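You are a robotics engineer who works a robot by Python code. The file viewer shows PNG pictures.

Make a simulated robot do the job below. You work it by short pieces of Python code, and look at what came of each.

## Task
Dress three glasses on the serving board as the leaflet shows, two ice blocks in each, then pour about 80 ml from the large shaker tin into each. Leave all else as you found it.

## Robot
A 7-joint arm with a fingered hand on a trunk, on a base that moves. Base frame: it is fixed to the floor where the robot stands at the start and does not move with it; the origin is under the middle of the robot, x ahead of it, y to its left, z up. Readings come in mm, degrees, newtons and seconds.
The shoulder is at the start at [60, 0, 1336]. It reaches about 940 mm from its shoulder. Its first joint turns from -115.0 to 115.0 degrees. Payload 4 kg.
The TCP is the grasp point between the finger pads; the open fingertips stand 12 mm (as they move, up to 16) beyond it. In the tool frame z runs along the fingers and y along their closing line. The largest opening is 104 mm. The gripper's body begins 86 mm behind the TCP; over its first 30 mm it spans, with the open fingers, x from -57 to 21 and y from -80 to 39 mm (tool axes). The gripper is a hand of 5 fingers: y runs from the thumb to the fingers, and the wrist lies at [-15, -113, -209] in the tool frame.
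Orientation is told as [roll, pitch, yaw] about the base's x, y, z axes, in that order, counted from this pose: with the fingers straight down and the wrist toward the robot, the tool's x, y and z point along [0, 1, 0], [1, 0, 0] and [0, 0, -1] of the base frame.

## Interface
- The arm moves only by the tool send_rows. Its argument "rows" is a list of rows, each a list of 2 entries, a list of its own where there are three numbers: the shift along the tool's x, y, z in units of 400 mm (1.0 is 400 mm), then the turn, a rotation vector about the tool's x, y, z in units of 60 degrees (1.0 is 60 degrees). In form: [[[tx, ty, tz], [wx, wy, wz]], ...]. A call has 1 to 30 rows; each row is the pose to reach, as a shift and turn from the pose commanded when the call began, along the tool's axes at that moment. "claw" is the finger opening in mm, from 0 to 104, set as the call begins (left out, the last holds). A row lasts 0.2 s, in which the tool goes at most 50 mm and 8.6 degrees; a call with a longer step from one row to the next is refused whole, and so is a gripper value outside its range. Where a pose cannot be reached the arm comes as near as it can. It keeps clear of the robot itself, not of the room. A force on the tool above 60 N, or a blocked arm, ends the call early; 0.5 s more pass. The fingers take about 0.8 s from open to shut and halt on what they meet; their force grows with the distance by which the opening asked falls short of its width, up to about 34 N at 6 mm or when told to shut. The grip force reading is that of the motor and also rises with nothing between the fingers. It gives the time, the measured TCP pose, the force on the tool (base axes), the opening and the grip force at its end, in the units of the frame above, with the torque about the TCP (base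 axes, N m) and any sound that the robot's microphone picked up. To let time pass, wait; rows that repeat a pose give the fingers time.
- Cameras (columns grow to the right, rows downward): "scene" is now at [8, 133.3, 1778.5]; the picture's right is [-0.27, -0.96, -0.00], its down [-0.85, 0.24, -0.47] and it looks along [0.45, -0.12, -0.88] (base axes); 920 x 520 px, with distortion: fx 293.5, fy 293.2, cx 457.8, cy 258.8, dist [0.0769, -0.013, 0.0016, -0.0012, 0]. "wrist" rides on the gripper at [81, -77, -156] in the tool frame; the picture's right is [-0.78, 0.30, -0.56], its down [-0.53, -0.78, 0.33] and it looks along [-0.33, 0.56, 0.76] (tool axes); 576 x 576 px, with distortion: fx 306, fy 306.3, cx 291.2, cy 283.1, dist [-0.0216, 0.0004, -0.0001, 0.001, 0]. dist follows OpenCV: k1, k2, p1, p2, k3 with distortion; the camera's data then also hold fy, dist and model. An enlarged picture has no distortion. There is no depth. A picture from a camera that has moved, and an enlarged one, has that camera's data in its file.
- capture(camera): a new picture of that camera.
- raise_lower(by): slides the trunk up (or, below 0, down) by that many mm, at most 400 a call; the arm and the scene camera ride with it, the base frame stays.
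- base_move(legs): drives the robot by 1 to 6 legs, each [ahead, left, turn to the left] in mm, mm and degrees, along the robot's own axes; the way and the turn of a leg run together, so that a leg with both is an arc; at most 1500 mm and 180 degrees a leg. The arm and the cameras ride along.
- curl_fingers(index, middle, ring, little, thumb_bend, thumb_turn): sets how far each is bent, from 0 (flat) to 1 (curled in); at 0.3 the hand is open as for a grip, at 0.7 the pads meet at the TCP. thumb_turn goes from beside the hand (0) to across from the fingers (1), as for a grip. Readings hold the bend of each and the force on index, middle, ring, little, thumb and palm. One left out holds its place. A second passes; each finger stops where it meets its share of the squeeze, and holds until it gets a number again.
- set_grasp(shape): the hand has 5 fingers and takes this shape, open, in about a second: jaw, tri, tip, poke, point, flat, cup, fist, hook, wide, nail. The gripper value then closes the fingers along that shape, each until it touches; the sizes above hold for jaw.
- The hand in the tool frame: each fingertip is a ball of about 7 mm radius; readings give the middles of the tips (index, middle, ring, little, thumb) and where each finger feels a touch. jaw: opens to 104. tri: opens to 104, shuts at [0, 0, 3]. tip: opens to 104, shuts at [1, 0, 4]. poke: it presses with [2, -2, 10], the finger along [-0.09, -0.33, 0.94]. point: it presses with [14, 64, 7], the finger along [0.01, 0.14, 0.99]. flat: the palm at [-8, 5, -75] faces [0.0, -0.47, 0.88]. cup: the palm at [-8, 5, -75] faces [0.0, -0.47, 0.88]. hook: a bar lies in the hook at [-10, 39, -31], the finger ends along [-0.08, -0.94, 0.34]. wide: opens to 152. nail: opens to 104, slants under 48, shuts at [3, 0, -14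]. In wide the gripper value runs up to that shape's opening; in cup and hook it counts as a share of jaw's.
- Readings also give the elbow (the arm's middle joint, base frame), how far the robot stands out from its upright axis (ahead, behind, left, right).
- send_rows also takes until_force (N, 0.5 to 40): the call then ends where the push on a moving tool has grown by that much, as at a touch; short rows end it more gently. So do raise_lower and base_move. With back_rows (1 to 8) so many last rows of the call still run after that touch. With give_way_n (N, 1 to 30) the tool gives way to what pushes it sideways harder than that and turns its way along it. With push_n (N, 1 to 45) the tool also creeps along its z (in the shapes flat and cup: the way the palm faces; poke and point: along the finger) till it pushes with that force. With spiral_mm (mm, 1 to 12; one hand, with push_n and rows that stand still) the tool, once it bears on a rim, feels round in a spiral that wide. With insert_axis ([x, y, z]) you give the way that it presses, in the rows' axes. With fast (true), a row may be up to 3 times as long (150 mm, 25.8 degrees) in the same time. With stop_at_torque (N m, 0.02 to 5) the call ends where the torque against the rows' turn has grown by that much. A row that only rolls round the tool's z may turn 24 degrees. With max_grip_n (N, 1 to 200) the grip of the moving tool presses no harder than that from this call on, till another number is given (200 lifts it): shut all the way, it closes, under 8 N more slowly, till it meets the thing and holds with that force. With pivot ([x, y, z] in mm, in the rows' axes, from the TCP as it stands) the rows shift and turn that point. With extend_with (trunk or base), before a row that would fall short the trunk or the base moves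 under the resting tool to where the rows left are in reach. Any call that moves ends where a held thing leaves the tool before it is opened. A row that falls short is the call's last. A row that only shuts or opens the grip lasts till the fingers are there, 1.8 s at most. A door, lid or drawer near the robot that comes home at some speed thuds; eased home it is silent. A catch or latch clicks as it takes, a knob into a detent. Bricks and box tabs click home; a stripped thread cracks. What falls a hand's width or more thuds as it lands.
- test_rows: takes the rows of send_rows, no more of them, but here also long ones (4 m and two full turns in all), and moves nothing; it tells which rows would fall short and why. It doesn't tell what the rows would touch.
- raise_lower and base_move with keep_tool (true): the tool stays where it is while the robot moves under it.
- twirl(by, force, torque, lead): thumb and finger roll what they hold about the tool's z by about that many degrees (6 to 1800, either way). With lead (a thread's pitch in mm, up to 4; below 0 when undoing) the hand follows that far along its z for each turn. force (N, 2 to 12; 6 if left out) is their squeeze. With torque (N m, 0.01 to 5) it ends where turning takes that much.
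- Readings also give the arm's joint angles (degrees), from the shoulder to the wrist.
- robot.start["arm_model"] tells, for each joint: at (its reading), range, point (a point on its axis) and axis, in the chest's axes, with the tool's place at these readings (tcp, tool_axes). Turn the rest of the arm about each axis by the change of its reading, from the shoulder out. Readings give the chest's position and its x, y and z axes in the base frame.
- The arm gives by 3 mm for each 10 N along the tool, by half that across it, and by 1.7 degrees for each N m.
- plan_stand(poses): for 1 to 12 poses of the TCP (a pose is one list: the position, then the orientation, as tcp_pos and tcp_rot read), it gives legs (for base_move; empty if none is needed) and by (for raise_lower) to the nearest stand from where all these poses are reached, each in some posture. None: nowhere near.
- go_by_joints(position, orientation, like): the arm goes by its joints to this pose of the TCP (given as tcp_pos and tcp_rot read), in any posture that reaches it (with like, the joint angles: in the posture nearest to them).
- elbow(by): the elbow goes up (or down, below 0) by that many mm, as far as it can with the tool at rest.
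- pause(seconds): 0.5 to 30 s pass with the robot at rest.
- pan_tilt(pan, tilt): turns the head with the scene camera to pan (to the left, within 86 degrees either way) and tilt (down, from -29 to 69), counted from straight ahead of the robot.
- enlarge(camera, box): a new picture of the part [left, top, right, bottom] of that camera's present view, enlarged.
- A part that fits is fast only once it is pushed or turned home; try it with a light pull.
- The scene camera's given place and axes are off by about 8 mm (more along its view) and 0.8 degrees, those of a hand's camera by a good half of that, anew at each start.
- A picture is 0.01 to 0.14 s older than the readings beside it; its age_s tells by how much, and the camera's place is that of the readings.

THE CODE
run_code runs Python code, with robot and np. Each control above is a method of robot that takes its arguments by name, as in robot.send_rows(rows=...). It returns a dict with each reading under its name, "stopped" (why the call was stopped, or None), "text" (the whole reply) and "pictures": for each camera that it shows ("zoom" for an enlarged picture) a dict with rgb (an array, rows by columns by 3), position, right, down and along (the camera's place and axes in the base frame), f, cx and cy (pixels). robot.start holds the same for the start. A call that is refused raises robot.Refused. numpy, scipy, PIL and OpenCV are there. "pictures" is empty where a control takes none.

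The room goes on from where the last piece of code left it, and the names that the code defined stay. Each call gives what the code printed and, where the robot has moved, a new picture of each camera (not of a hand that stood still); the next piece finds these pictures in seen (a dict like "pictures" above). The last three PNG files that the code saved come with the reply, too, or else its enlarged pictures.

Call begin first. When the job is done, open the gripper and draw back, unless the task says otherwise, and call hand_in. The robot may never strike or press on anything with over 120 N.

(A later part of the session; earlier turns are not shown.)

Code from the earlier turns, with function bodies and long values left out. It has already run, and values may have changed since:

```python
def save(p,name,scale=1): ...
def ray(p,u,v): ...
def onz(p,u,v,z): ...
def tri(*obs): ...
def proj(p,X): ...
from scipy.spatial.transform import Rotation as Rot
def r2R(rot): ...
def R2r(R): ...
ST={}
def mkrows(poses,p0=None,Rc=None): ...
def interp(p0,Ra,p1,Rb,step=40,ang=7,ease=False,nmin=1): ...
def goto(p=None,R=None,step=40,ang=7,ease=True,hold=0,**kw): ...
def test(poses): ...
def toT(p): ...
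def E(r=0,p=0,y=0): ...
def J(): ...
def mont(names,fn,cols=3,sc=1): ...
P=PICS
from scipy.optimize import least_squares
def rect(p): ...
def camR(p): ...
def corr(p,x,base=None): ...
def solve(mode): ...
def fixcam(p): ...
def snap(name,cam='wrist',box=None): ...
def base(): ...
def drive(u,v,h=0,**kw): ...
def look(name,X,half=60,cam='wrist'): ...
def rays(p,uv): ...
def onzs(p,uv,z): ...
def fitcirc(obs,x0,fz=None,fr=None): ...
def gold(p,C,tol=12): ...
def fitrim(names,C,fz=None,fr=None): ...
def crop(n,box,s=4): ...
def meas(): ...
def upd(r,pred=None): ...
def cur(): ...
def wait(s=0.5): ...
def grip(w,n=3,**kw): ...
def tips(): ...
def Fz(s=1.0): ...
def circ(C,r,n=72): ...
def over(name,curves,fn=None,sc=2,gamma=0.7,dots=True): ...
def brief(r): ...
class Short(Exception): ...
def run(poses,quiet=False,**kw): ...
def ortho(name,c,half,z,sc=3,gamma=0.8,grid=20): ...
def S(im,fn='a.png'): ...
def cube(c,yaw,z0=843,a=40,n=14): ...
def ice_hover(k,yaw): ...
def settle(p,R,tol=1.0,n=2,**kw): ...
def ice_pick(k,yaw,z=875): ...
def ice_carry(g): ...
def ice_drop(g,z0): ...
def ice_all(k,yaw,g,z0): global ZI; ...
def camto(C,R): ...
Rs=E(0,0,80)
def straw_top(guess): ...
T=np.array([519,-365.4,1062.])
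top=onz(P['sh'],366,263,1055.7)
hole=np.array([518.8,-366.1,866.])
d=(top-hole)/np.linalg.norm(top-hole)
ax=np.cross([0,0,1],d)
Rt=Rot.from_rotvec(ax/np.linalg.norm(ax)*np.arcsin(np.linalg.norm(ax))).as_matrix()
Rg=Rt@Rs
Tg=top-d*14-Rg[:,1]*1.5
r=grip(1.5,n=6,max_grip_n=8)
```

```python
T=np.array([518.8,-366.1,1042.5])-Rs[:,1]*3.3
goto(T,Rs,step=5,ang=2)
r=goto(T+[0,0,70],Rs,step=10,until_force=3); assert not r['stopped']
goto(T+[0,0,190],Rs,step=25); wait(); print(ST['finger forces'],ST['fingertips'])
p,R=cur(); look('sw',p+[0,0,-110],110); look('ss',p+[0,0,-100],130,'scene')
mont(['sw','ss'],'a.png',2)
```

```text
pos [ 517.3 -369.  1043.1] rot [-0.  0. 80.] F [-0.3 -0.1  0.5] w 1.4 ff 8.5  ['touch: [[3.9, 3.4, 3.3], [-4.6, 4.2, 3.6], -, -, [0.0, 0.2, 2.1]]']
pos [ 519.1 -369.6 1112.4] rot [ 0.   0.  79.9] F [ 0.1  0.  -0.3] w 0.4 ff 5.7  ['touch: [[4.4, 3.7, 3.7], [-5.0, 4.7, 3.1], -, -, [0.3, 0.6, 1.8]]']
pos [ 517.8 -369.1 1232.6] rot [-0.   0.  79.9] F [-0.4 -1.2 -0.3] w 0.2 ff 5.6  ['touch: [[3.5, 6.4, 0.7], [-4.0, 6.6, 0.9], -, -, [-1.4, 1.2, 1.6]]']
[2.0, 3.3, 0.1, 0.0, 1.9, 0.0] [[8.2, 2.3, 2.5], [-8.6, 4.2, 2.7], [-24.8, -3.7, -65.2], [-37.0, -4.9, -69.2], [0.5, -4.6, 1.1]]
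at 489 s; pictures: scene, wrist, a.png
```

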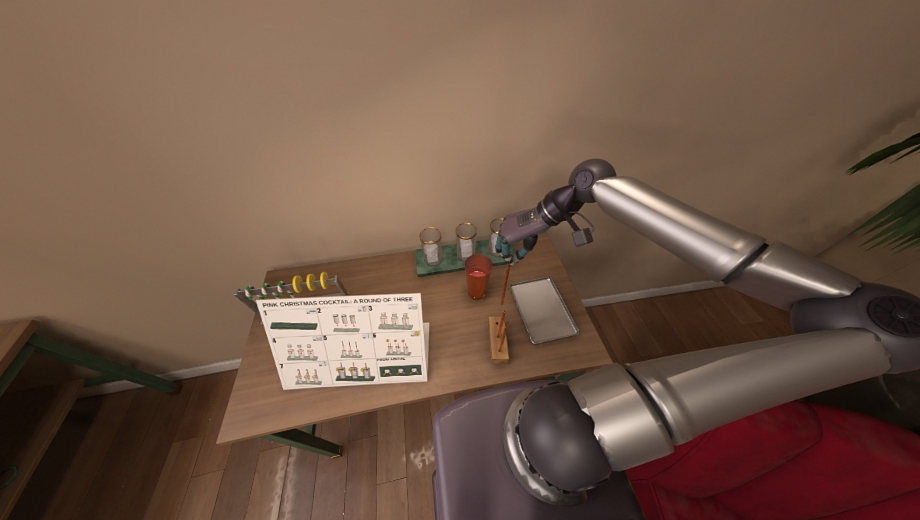

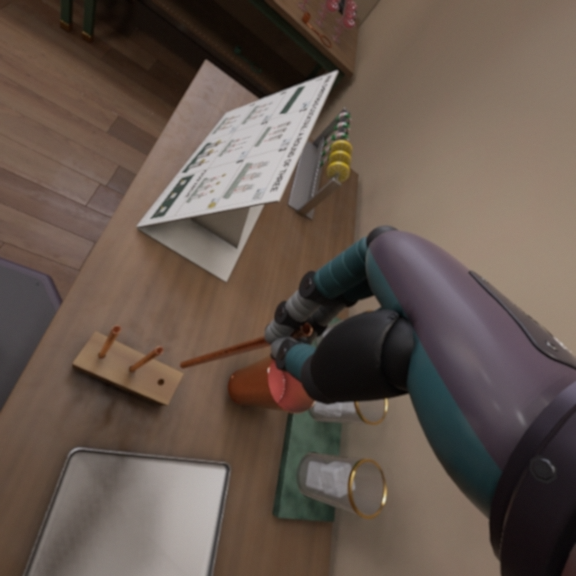

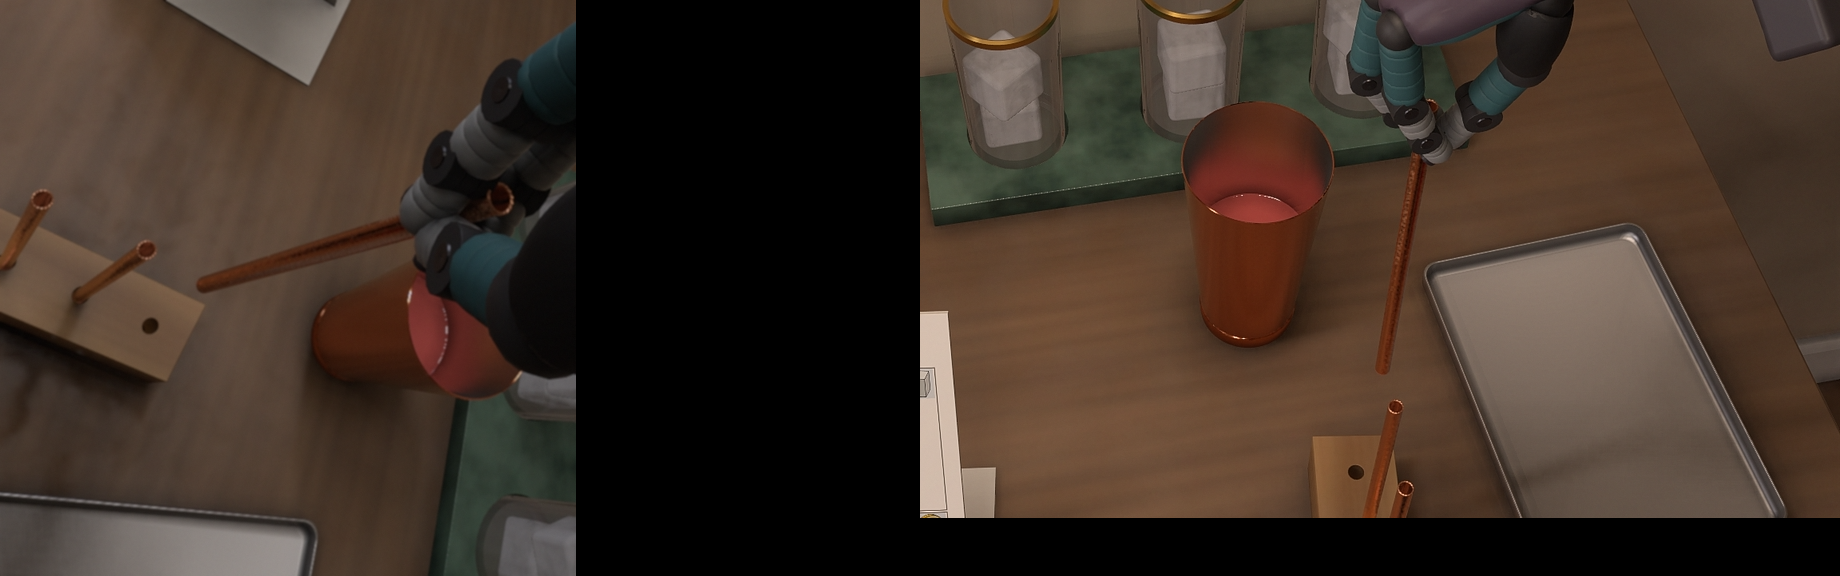

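```python
ss,sw=P['ss'],P['sw']
known=[((518.8,-366.1,886),(1356-920,471)),((474.9,-359.1,1056.2),(1395-920,407)),((430.8,-352,1056.5),(1406-920,488)),((672.7,-330.6,1008.2),(1258-920,162)),((780.4,-122.5,857),(933-920,209))]
for X,uv in known: print(proj(ss,X)[0].round(1),uv)
sol=least_squares(lambda x: np.concatenate([(proj(corr(ss,x),[k[0] for k in known])-np.array([k[1] for k in known])).ravel()/1.5,x/np.array([5,5,10,.8,.8,.8])]),np.zeros(6)); print(sol.x.round(2),sol.fun[:10].round(1))
XS=sol.x
tip,e=tri((corr(ss,XS),1383-920,370),(sw,203,286)); print(tip,e)
top,e=tri((corr(ss,XS),1432-920,104),(sw,500,199)); print(top,e, np.linalg.norm(top-tip))
p,R=cur(); print(R.T@(tip-p),R.T@(top-p))
```

```text
[412.3 478.5] (436, 471)
[450.8 413.6] (475, 407)
[460.2 494.5] (486, 488)
[312.4 171. ] (338, 162)
[-12.9 217.9] (13, 209)
[-1.02 -0.43  0.21 -0.33 -0.86 -0.19] [ 0.5  0.1  0.6 -0.2 -0.6 -0.2 -0.2  0.7 -0.4 -0.3]
[ 507.1 -362.5 1036.7] [0.5, 0.5]
[ 518.7 -364.1 1249.4] [0.7, 0.7] 213.02208805661448
[ 11.73721745   4.77430391 195.9626118 ] [ -0.10538652   5.03688024 -16.72987464]
at 489 s; pictures: none, as the robot has not moved
```

```python
GL=[np.array([843.3,-191.5,996.]),np.array([842.2,-322.8,996.]),np.array([842.5,-451.6,996.])]
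tipT=R.T@(tip-p); topT=R.T@(top-p)
def straw_pose(tipW,lean=1.5,yaw=0):
    Rb=E(0,0,yaw); d=Rb@(tipT-topT); d/=np.linalg.norm(d)
    w=np.array([np.sin(np.radians(lean)),0,-np.cos(np.radians(lean))])
    Rn=Rot.align_vectors([w],[d])[0].as_matrix()@Rb
    return np.array(tipW)-Rn@tipT,Rn
T,Rn=straw_pose(GL[0]+[22,-4,45]); print(T,R2r(Rn))
goto([640,-330,1238],E(0,0,45),step=30,quiet=True); goto(T,Rn,step=30); J(); print(ST['finger forces'],ST['fingertips'])
T,Rn=straw_pose(GL[0]+[22,-4,8]); goto(T,Rn,step=20); wait()
p,R=cur(); look('sw',p+R@tipT,60); look('ss',p+R@tipT,50,'scene'); P['ss']=corr(P['ss'],XS)
line=np.array([p+R@(topT+(tipT-topT)*s) for s in np.linspace(0,1,40)])
a=over('sw',[line,circ(GL[0],37.7)],sc=1); b=over('ss',[line,circ(GL[0],37.7)],sc=1); S(np.hstack([a,np.vstack([b,np.zeros((58,920,3),np.uint8)])]))
```

```text
[ 855.14617562 -196.32136467 1237.10743658] [-3.18586642 -1.57062386 -0.03978026]
pos [ 855.4 -195.7 1236.2] rot [-3.2 -1.5  0. ] F [-0.6  0.1 -0.1] w 0.2 ff 5.9  ['touch: [-, [-4.8, 6.4, 0.3], -, -, -]']
joints [8.1, 53.2, 40.0, 62.4, -60.7, 43.9, 42.2] elbow [ 434. -357. 1541.] trunk [-909.0, 81.0]
[0.1, 3.1, 0.0, 0.1, 0.1, 0.1] [[8.6, 2.0, 2.3], [-9.1, 3.4, 3.5], [-24.8, -3.7, -65.2], [-37.0, -4.9, -69.2], [0.8, -2.8, 1.2]]
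pos [ 855.1 -195.4 1200.6] rot [-3.2 -1.5  0. ] F [-0.1 -0.3 -0.8] w 0.2 ff 5.4  ['touch: [-, [-4.8, 6.2, 0.4], -, -, -]']
at 496 s; pictures: scene, wrist, a.png
```

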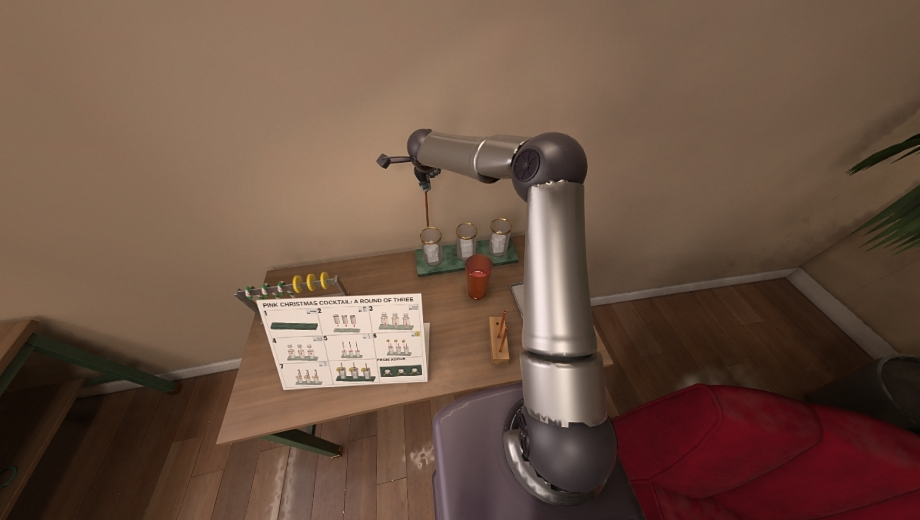

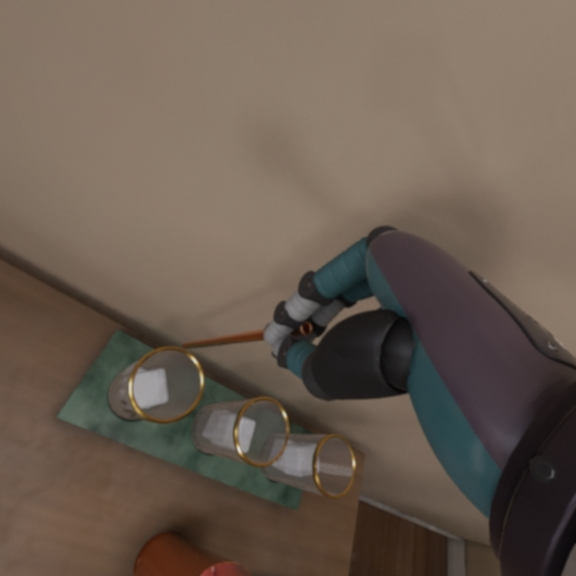

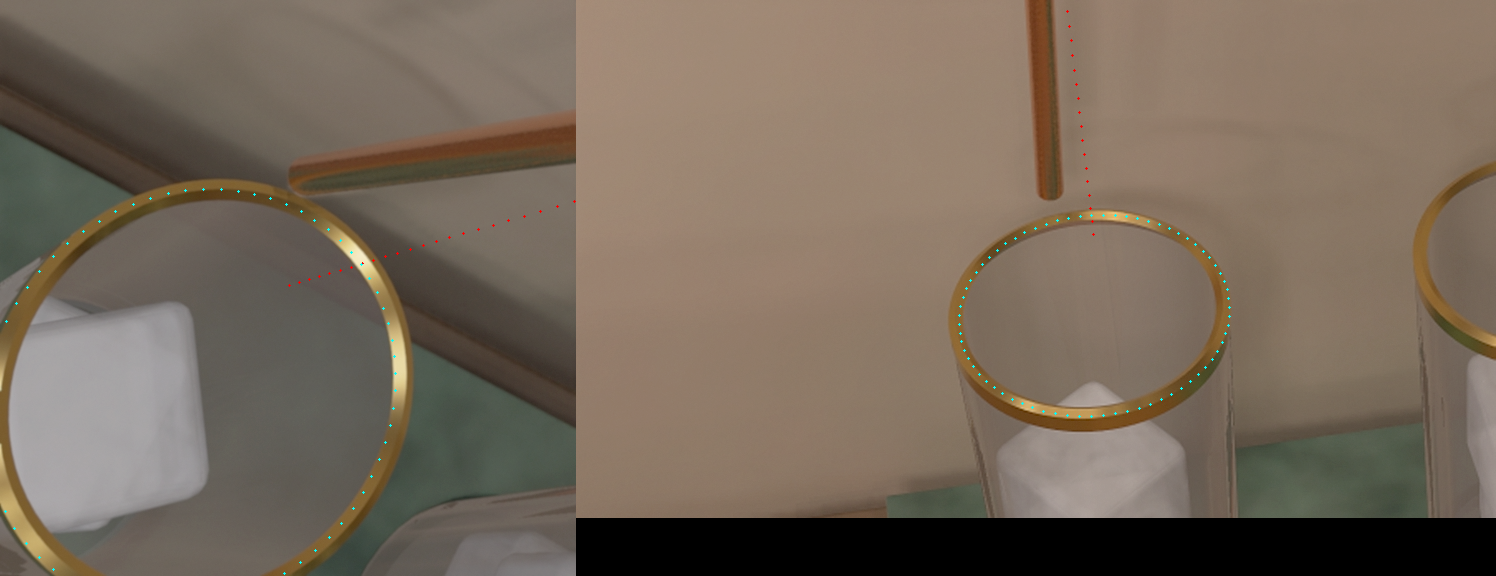

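```python
tip,e=tri((P['ss'],1049-576,190),(P['sw'],297,175)); print(tip,e)
p,R=cur(); tipT=R.T@(tip-p); print(tipT,np.linalg.norm(tipT-topT)); topT=np.array([0,4.5,-16.5])
T,Rn=straw_pose(GL[0]+[15,-3,12]); print(T,R2r(Rn))
goto(T,Rn,step=15,ang=4,quiet=True)
T,Rn=straw_pose(GL[0]+[18,-3,-35]); r=goto(T,Rn,step=15,until_force=2); wait(); print(ST['finger forces'],ST['fingertips'])
def straw_look(g):
    p,R=cur(); look('sw',p+R@tipT,60); look('ss',p+R@tipT,55,'scene'); P['ss']=corr(P['ss'],XS)
    line=np.array([p+R@(topT+(tipT-topT)*s) for s in np.linspace(0,1,40)])
    a=over('sw',[line,circ(GL[g],37.7)],sc=1); b=over('ss',[line,circ(GL[g],37.7)],sc=1); S(np.hstack([a,np.vstack([b,np.zeros((58,920,3),np.uint8)])]))
straw_look(0)
```

```text
[ 883.7 -184.4 1005.6] [0.7, 0.7]
[ 21.6636188   23.34350219 194.86458926] 213.49763265878914
[ 847.19374291 -196.14755211 1205.13035344] [-5.84323872  3.56815882 -0.33503298]
pos [ 850.  -196.8 1158.1] rot [-5.7  3.5 -0.4] F [ 0.1 -0.6 -0.6] w 0.2 ff 5.2  ['touch: [-, [-4.2, 6.4, -0.2], -, -, -]']
[0.1, 3.0, 0.0, 0.0, 0.0, 0.0] [[8.6, 2.0, 2.3], [-9.1, 3.4, 3.5], [-24.8, -3.7, -65.2], [-37.0, -4.9, -69.2], [0.8, -2.8, 1.2]]
at 501 s; pictures: scene, wrist, a.png
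```

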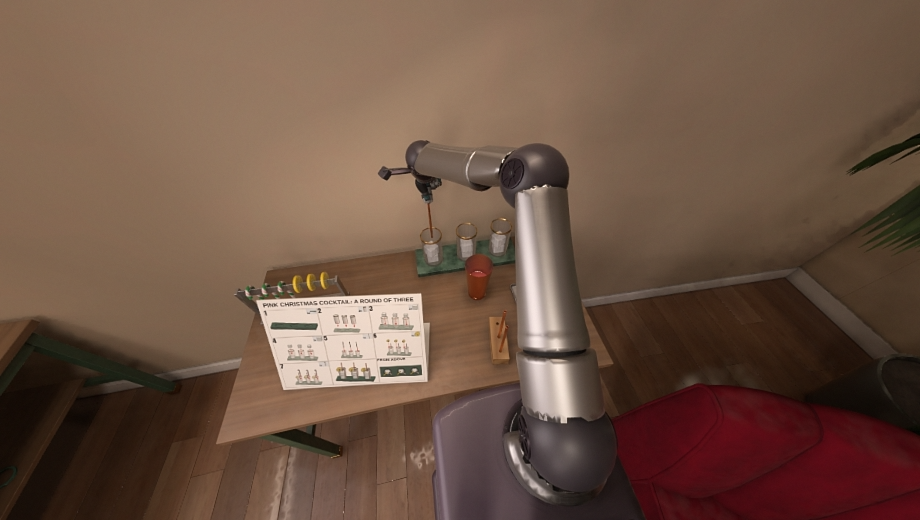

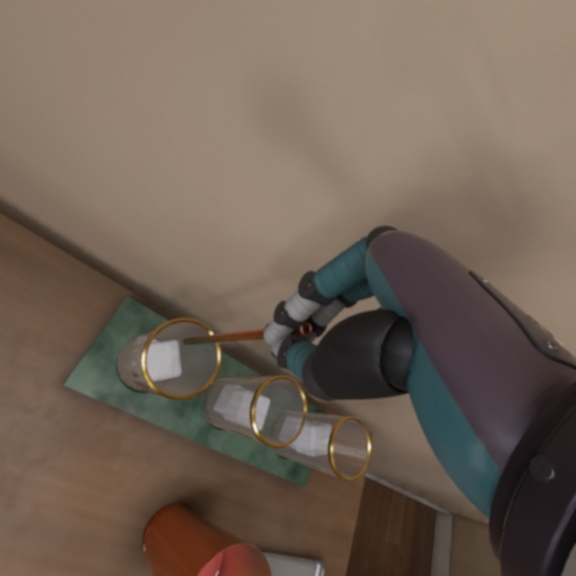

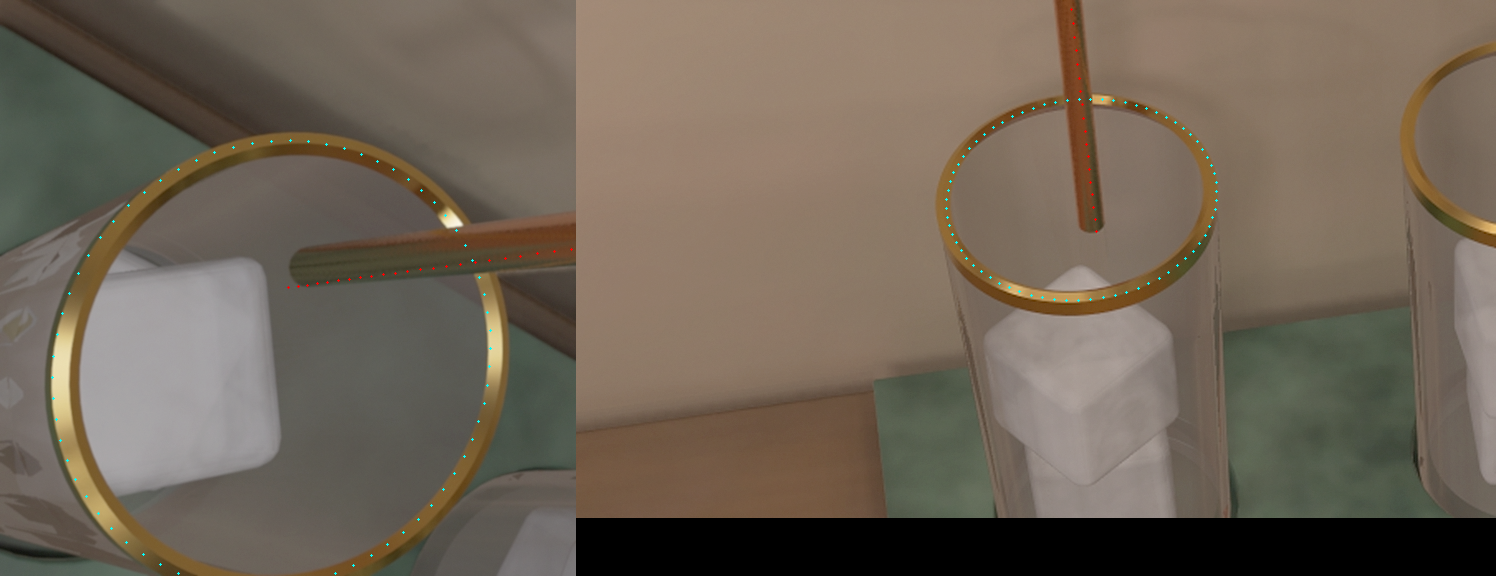

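```python
tip,e=tri((P['ss'],1091-576,224),(P['sw'],299,267)); print(tip,e)
p,R=cur(); tipT=R.T@(tip-p); print(tipT)
def straw_down(g,dv,zs,r=31.5,uf=2):
    ps=[]
    for z in zs:
        ps.append(straw_pose([GL[g][0]+np.sqrt(r*r-dv*dv),GL[g][1]+dv,z],lean=2.0))
    return run(ps,until_force=uf)
T,Rn=straw_pose([GL[0][0]+30.5,GL[0][1]-4,952],lean=2); goto(T,Rn,step=6,quiet=True)
r=straw_down(0,-4,np.arange(948,918,-4)); wait(); straw_look(0); p,R=cur(); print(p+R@tipT)
```

```text
[ 865.5 -194.4  960.1] [0.6, 0.6]
[ 22.20658699  27.6573953  195.41394311]
pos [ 860.9 -197.  1118. ] rot [-6.1  4.2 -0.5] F [ 0.1 -0.4 -1.5] w 0.2 ff 5.6  ['touch: [-, [-4.3, 6.4, -0.3], -, -, -]']
[ 874.00598313 -195.91343775  919.77316792]
at 504 s; pictures: scene, wrist, a.png
```

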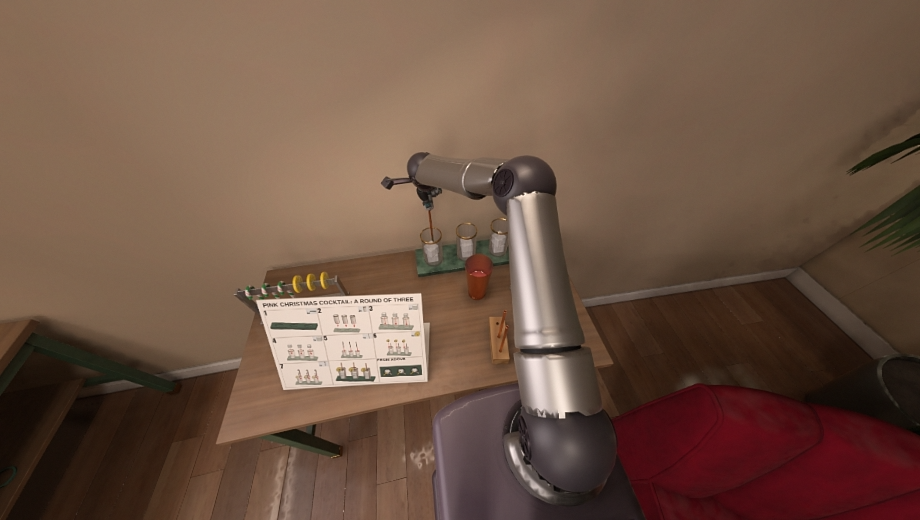

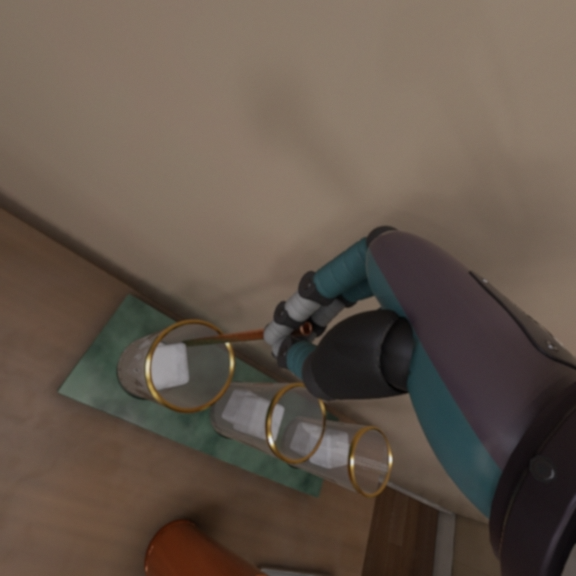

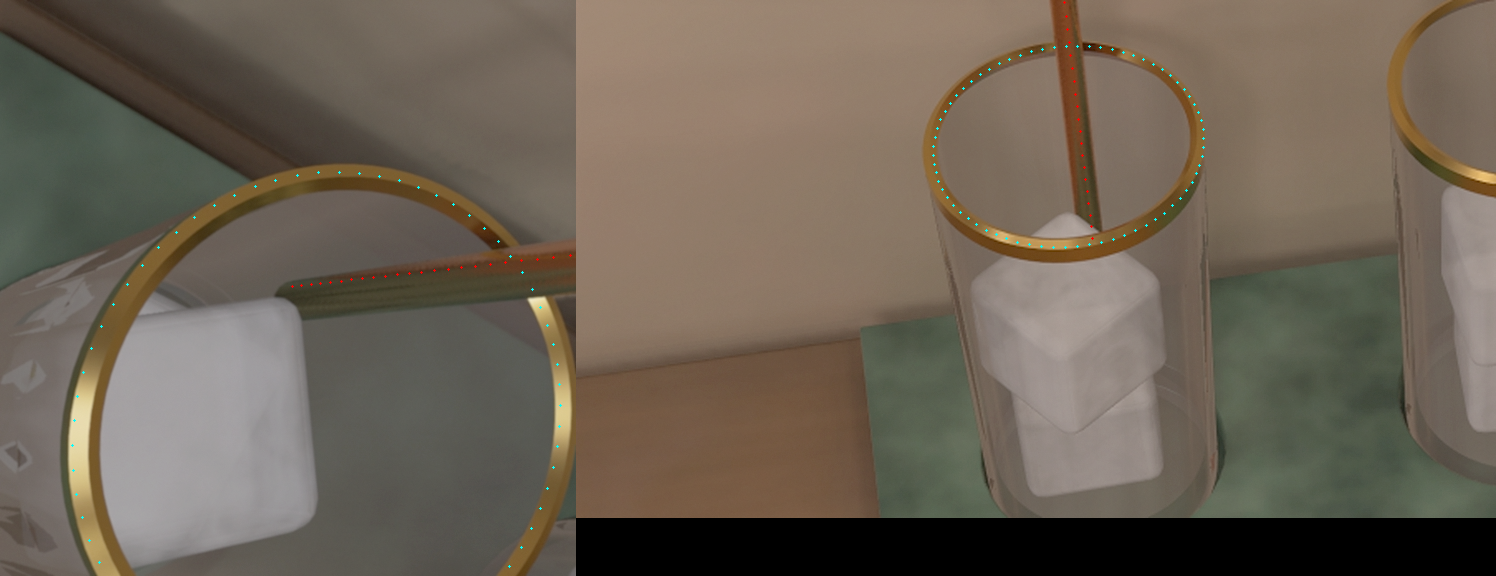

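```python
r=straw_down(0,-3,np.arange(916,848,-4),uf=1.5); print(Fz(1)); straw_look(0); p,R=cur(); print(p+R@tipT)
```

```text
pos [ 861.9 -195.7 1058.3] rot [-5.7  4.2 -0.5] F [-0.1 -0.   0. ] w 0.2 ff 6.0 STOP stopped in row 17: the force on the tool changed by as much as was asked; the commanded pose now lies on the r 
(array([-0.02, -0.04, -0.21]), array([-0.009,  0.004, -0.01 ]))
[ 875.14328451 -193.16559585  860.13425391]
at 509 s; pictures: scene, wrist, a.png
```

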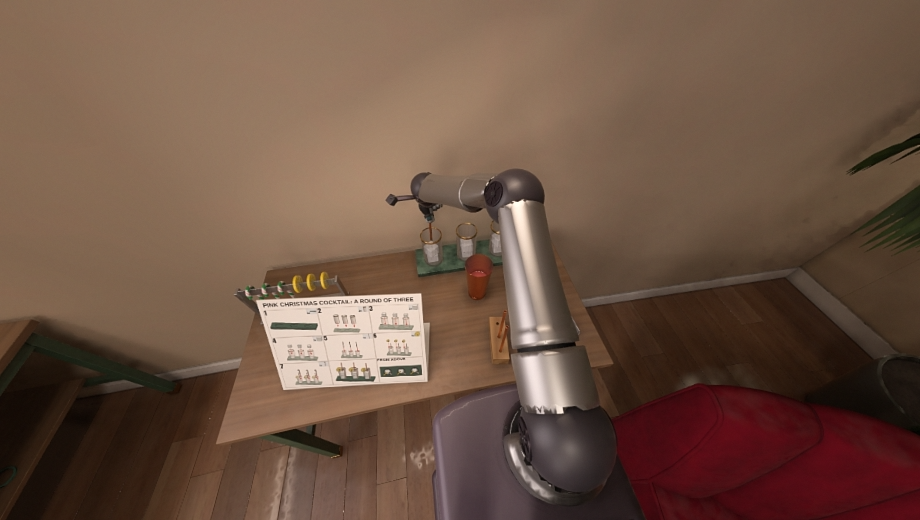

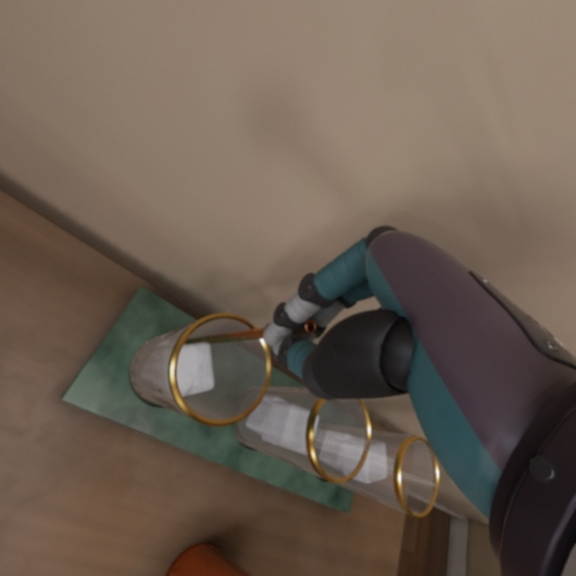

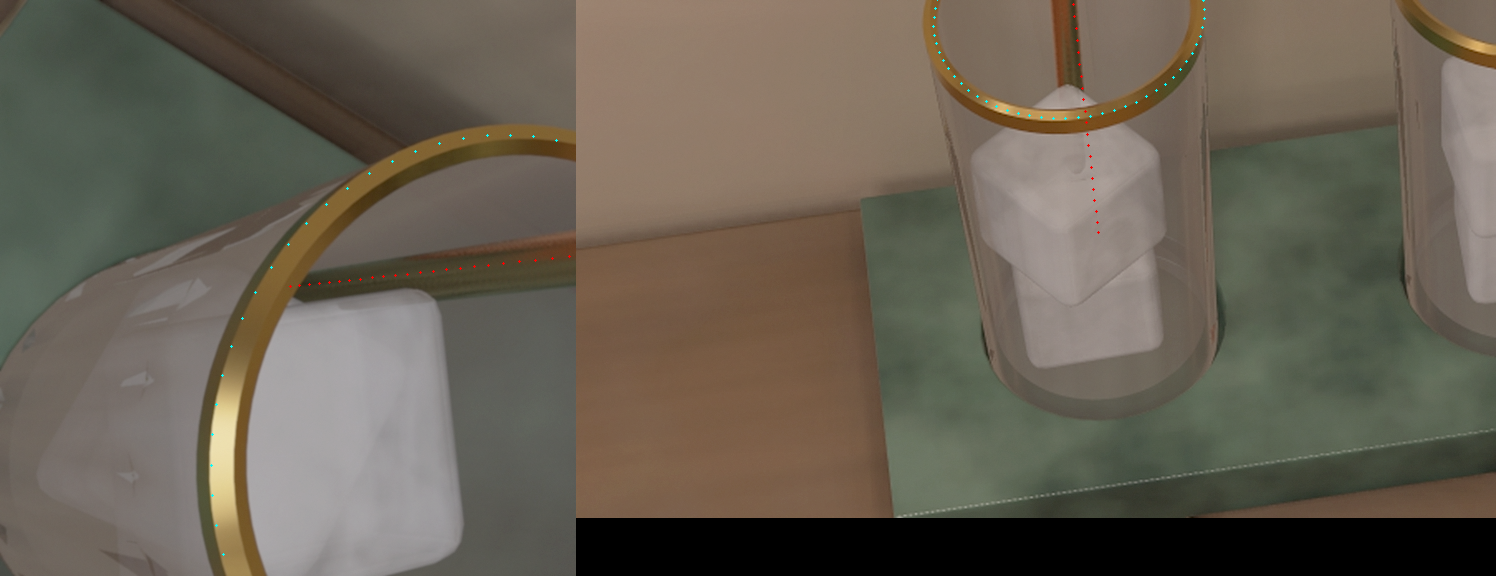

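```python
grip(14,n=4); r=grip(34,n=4)
look('sw',cur()[0],50); a=over('sw',[tips()[[0,1,4]]],sc=1)
p,R=cur(); r=goto(p+[0,0,45],step=12,until_force=2); wait()
look('ss',GL[0]+[0,0,-10],90,'scene'); P['ss']=corr(P['ss'],XS); b=over('ss',[circ(GL[0],37.7)],sc=1); S(np.hstack([a,np.vstack([b,np.zeros((58,920,3),np.uint8)])]))
```

```text
pos [ 861.9 -195.6 1058.3] rot [-5.7  4.2 -0.5] F [-0.2 -0.8  0. ] w 12.4 ff 0.0  ['mean force: [-0.64, -0.11, 0.12]', 'touch: [[5.2, 19.1, -0.3], [-2.5, 20.1, -0.7], -, -, -]']
   tips [[8.4, 14.0, 4.0], [-9.6, 13.8, 4.1], [-25.0, -6.7, -54.4], [-36.3, -8.3, -61.3], [0.0, -14.3, 3.0]] ff [1.7, 1.4, 0.1, 0.0, 0.1, 0.0]
pos [ 861.9 -195.6 1058.3] rot [-5.7  4.2 -0.5] F [-1.6  0.7  0.7] w 31.9 ff 0.1  ['mean force: [-0.9, -0.19, -0.2]', 'touch: [[5.3, 27.6, 5.4], [-3.4, 28.6, -0.3], -, -, -]']
   tips [[9.2, 22.7, 4.1], [-7.7, 24.0, 3.1], [-25.0, -6.7, -54.4], [-36.3, -8.3, -61.3], [-0.5, -24.4, 3.3]] ff [3.9, 3.3, 0.0, 0.0, 0.0, 0.1]
pos [ 861.5 -195.6 1103.1] rot [-5.7  4.2 -0.5] F [0.3 0.1 0.2] w 33.8 ff 0.0  ['touch: [[4.2, 28.8, 0.3], [-4.6, 29.9, -1.7], -, -, -]']
at 517 s; pictures: scene, wrist, a.png
```

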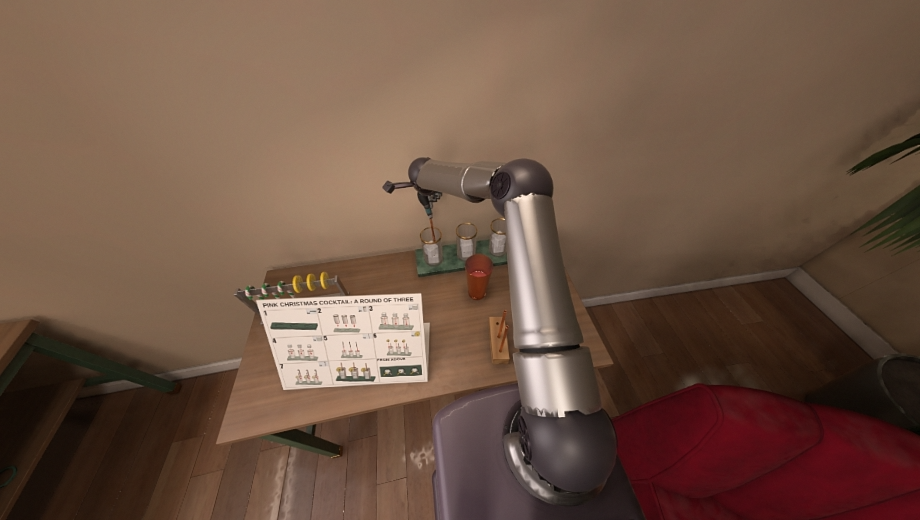

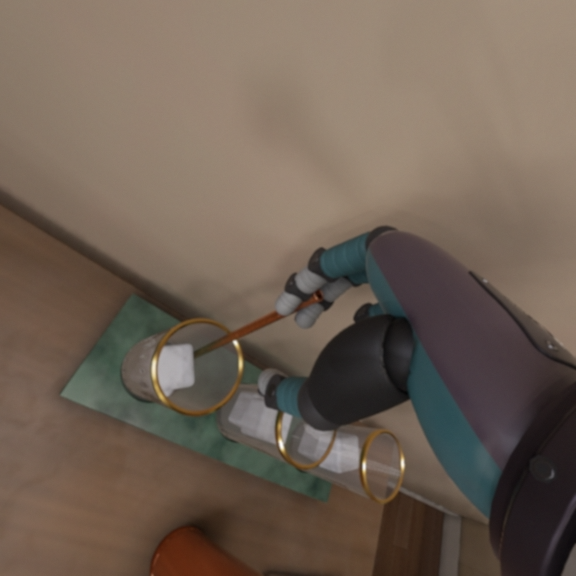

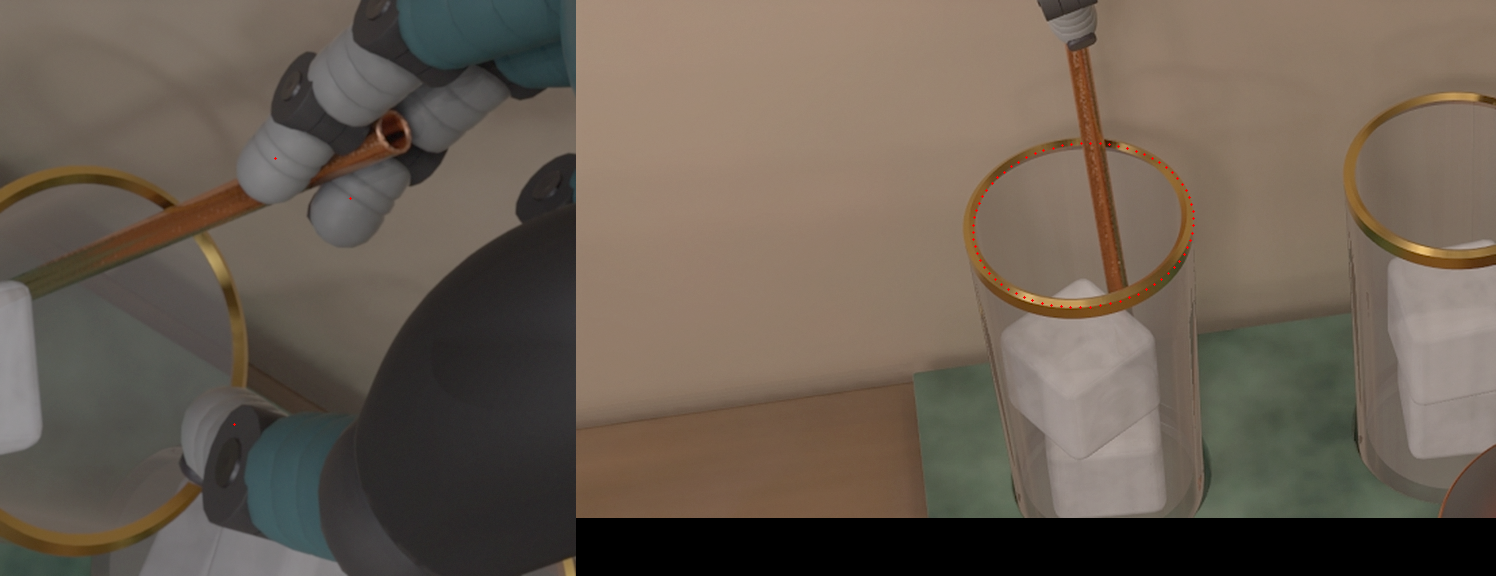

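```python
p,R=cur(); look('sw',p+R@np.array([5,25,70]),90); S(over('sw',[circ(GL[0],37.7)],sc=2))
look('ss2',p+R@np.array([5,25,70]),90,'scene'); P['ss2']=corr(P['ss2'],XS); S(over('ss2',[circ(GL[0],37.7)],sc=1),'b.png')
```

```text
at 517 s; pictures: a.png, b.png
```

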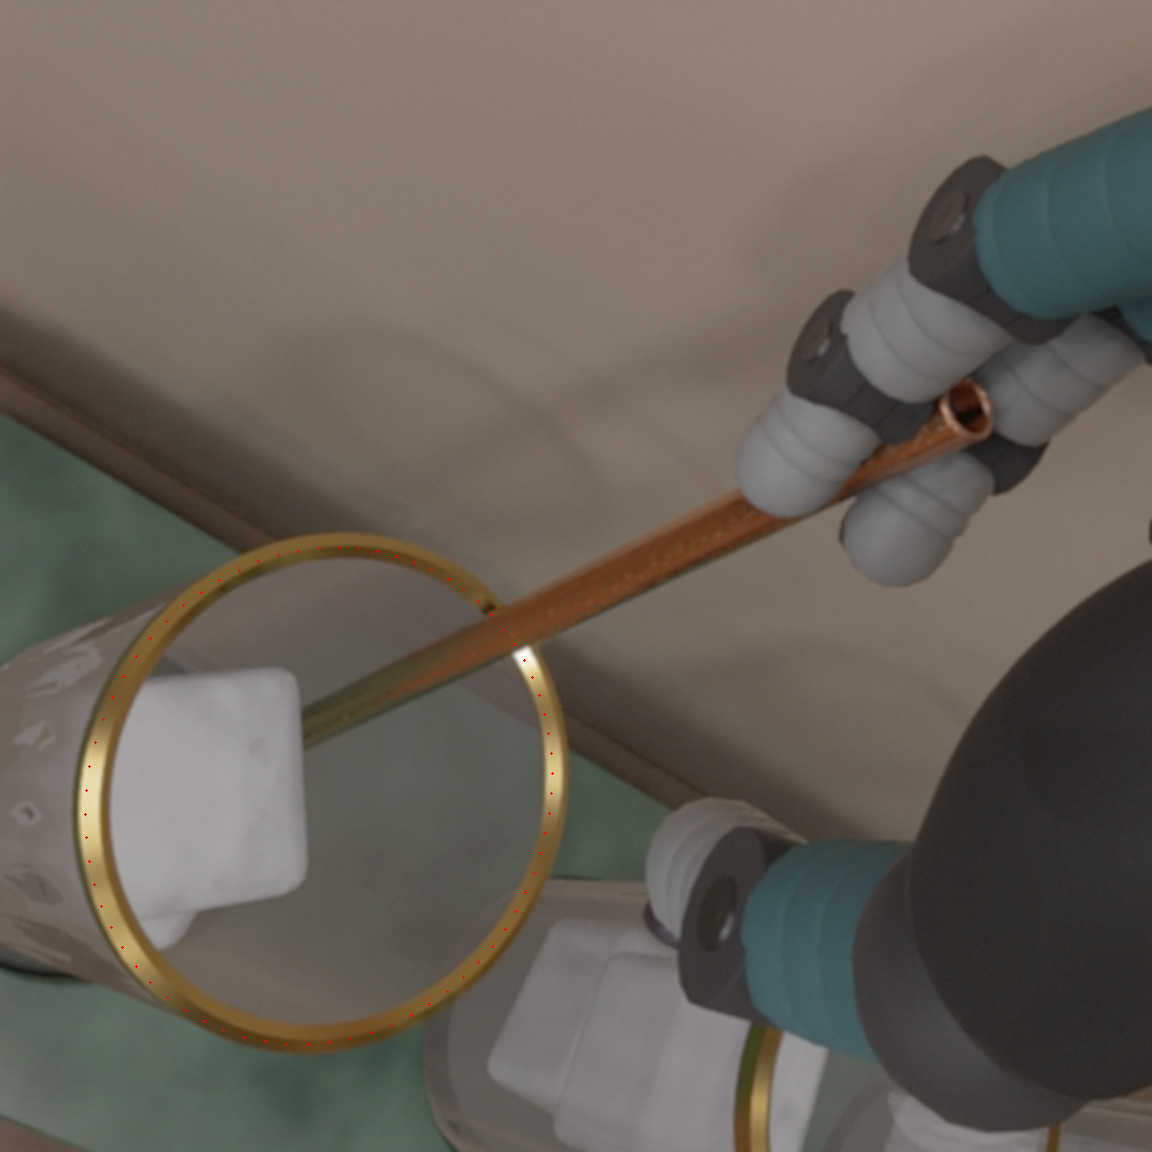

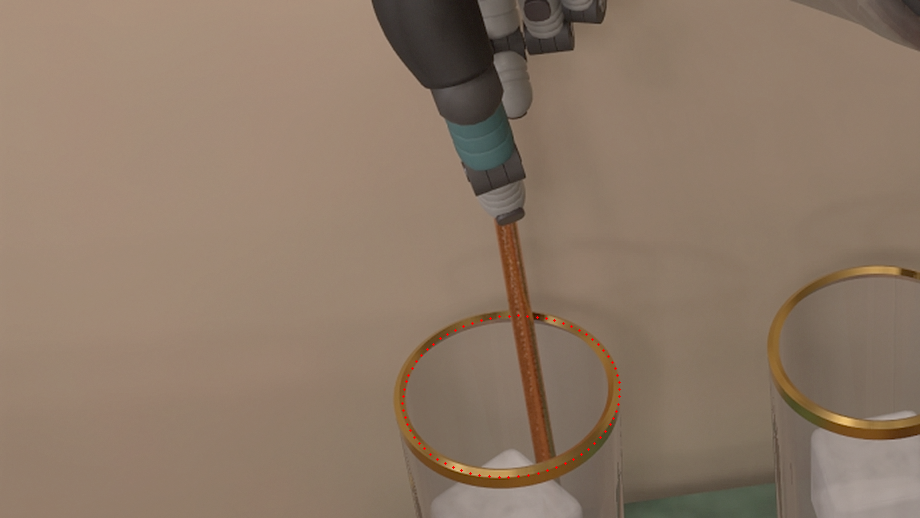

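```python
def line2(pa,a1,a2,pb,b1,b2):
    na=np.cross(*rays(pa,[a1,a2])); nb=np.cross(*rays(pb,[b1,b2])); na/=np.linalg.norm(na); nb/=np.linalg.norm(nb)
    def at(z): return np.linalg.solve(np.array([na,nb,[0,0,1]]),[na@pa['position'],nb@pb['position'],z])
    print('plane angle',np.degrees(np.arccos(abs(na@nb))).round())
    return at
at=line2(P['sw'],(965/2,410/2),(310/2,727/2),P['ss2'],(506,225),(545,455))
for z in (1120,996,939,910): print(at(z).round(1),(at(z)-GL[0]).round(1))
print(p+R@np.array([0,28,-18]))
print(fitrim(['sw'],[*GL[0],37.7],fz=996))
```

```text
plane angle 38.0
[ 890.1 -194.3 1120. ] [ 46.8  -2.8 124. ]
[ 870.4 -199.3  996. ] [27.1 -7.8  0. ]
[ 861.4 -201.7  939. ] [ 18.1 -10.2 -57. ]
[ 856.8 -202.8  910. ] [ 13.5 -11.3 -86. ]
[ 890.65164624 -194.26881505 1118.93934918]
(array([ 845.1, -192. ,  996. ,   37.6]), 1.0, 1)
at 517 s; pictures: none, as the robot has not moved
```

```python
p,R=cur(); t=at(1119); b=at(910); d=(b-t)/np.linalg.norm(b-t); topT=R.T@(t-p); tipT=R.T@(t+d*211-p); print(topT,tipT,ST['bend'])
T,Rn=straw_pose([GL[0][0]+31.5,GL[0][1]-5,914],lean=2); print(T,R2r(Rn))
goto(T,Rn,step=5,ang=2,until_force=2)
r=straw_down(0,-4,np.arange(910,850,-4),r=32,uf=1.5); print(Fz(1)); straw_look(0); p,R=cur(); print(p+R@tipT,ST['finger forces'])
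```

```text
[ -0.07260761  27.27127796 -18.00006713] [ 12.14777822   9.64652609 191.90712735] [0.56, 0.57, 0.95, 0.96, 0.58, 1.0]
[ 842.48321667 -197.51011287 1103.79877422] [-3.33474538 -6.79147613  0.08161166]
pos [ 842.3 -197.3 1104.2] rot [-3.3 -6.6  0.2] F [-0.4 -0.2 -0.2] w 31.8 ff 0.0  ['touch: [[3.9, 27.5, 3.1], [-4.2, 28.5, -0.6], -, -, -]']
pos [ 843.3 -196.9 1051.6] rot [-3.5 -6.7  0.2] F [-0.2 -0.2  0.1] w 31.9 ff 0.1 STOP stopped in row 15: the force on the tool changed by as much as was asked; the commanded pose now lies on the r ['touch: [[4.4, 27.6, 2.5], [-4.3, 29.1, -0.3], -, -, -]']
(array([-0.23, -0.18, -0.14]), array([ 0.045,  0.002, -0.01 ]))
[ 875.31332216 -196.33176294  861.76290249] [2.0, 2.0, 0.0, 0.0, 0.0, 0.0]
at 524 s; pictures: scene, wrist, a.png
```

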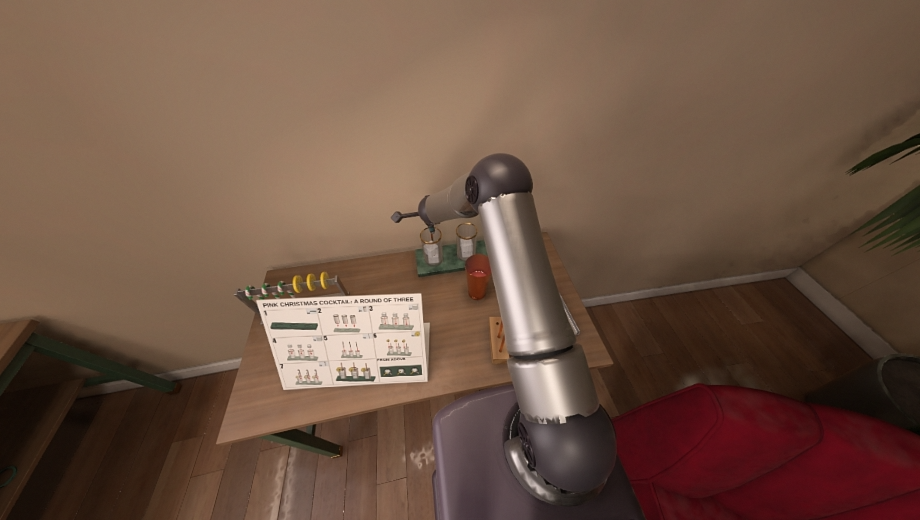

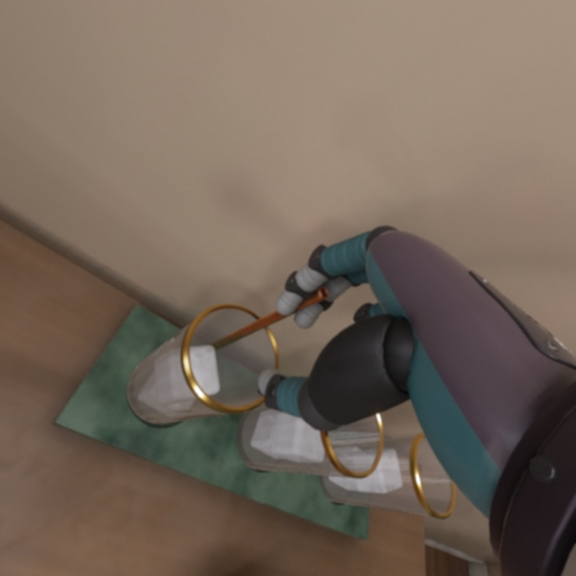

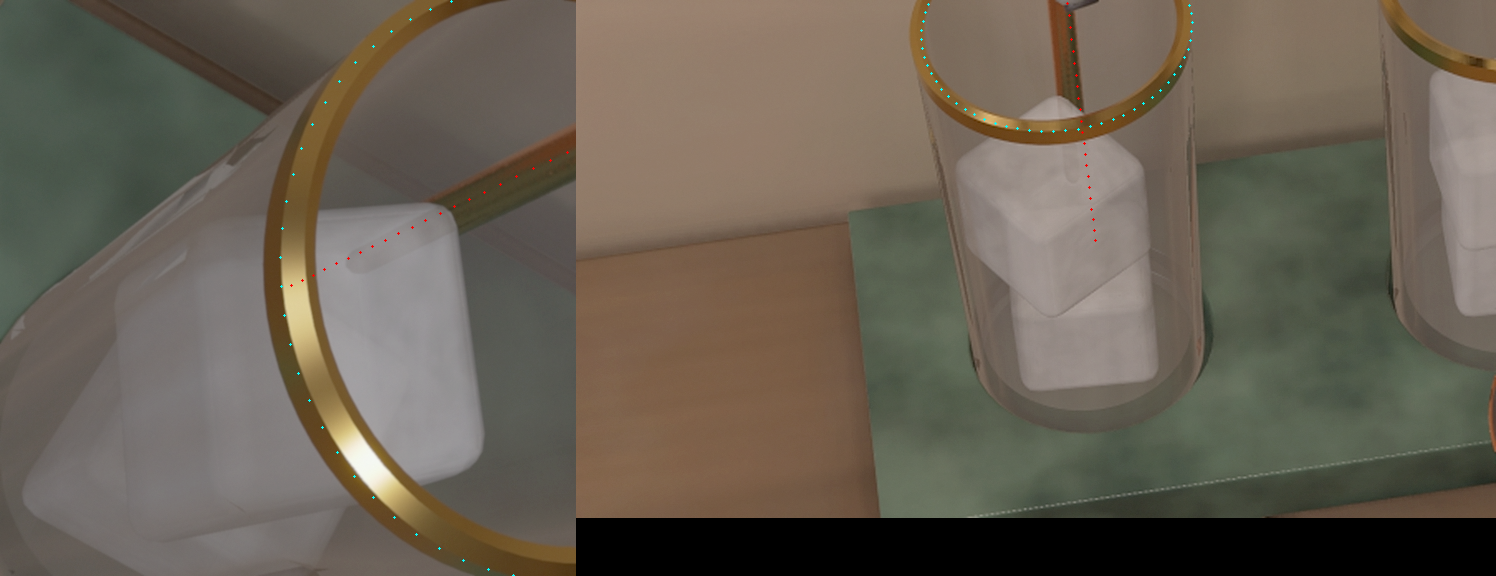

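```python
print(ST['bend'])
r=upd(robot.curl_fingers(index=0.50,middle=0.63)); brief(r); print(r['fingertips'],r['finger forces'],r['bend'])
look('sw',cur()[0]+[15,0,0],55); a=over('sw',[tips()[[0,1,4]]],sc=1); S(a)
```

```text
[0.57, 0.57, 0.95, 0.96, 0.58, 1.0]
pos [ 843.3 -196.9 1051.6] rot [-3.5 -6.7  0.2] F [ 0.4 -0.4 -0.6] w 44.3 ff 0.5  ['mean force: [-0.09, 0.22, -0.19]', 'touch: [[3.1, 30.8, 3.3], [-4.7, 32.7, -6.4], -, -, -]']
[[9.2, 34.4, 4.4], [-11.1, 18.5, 4.4], [-25.0, -6.7, -54.4], [-36.3, -8.3, -61.3], [-0.5, -24.4, 3.3]] [0.4, 0.4, 0.1, 0.1, 0.0, 0.0] [0.5, 0.6, 0.95, 0.96, 0.58, 1.0]
at 525 s; pictures: scene, wrist, a.png
```

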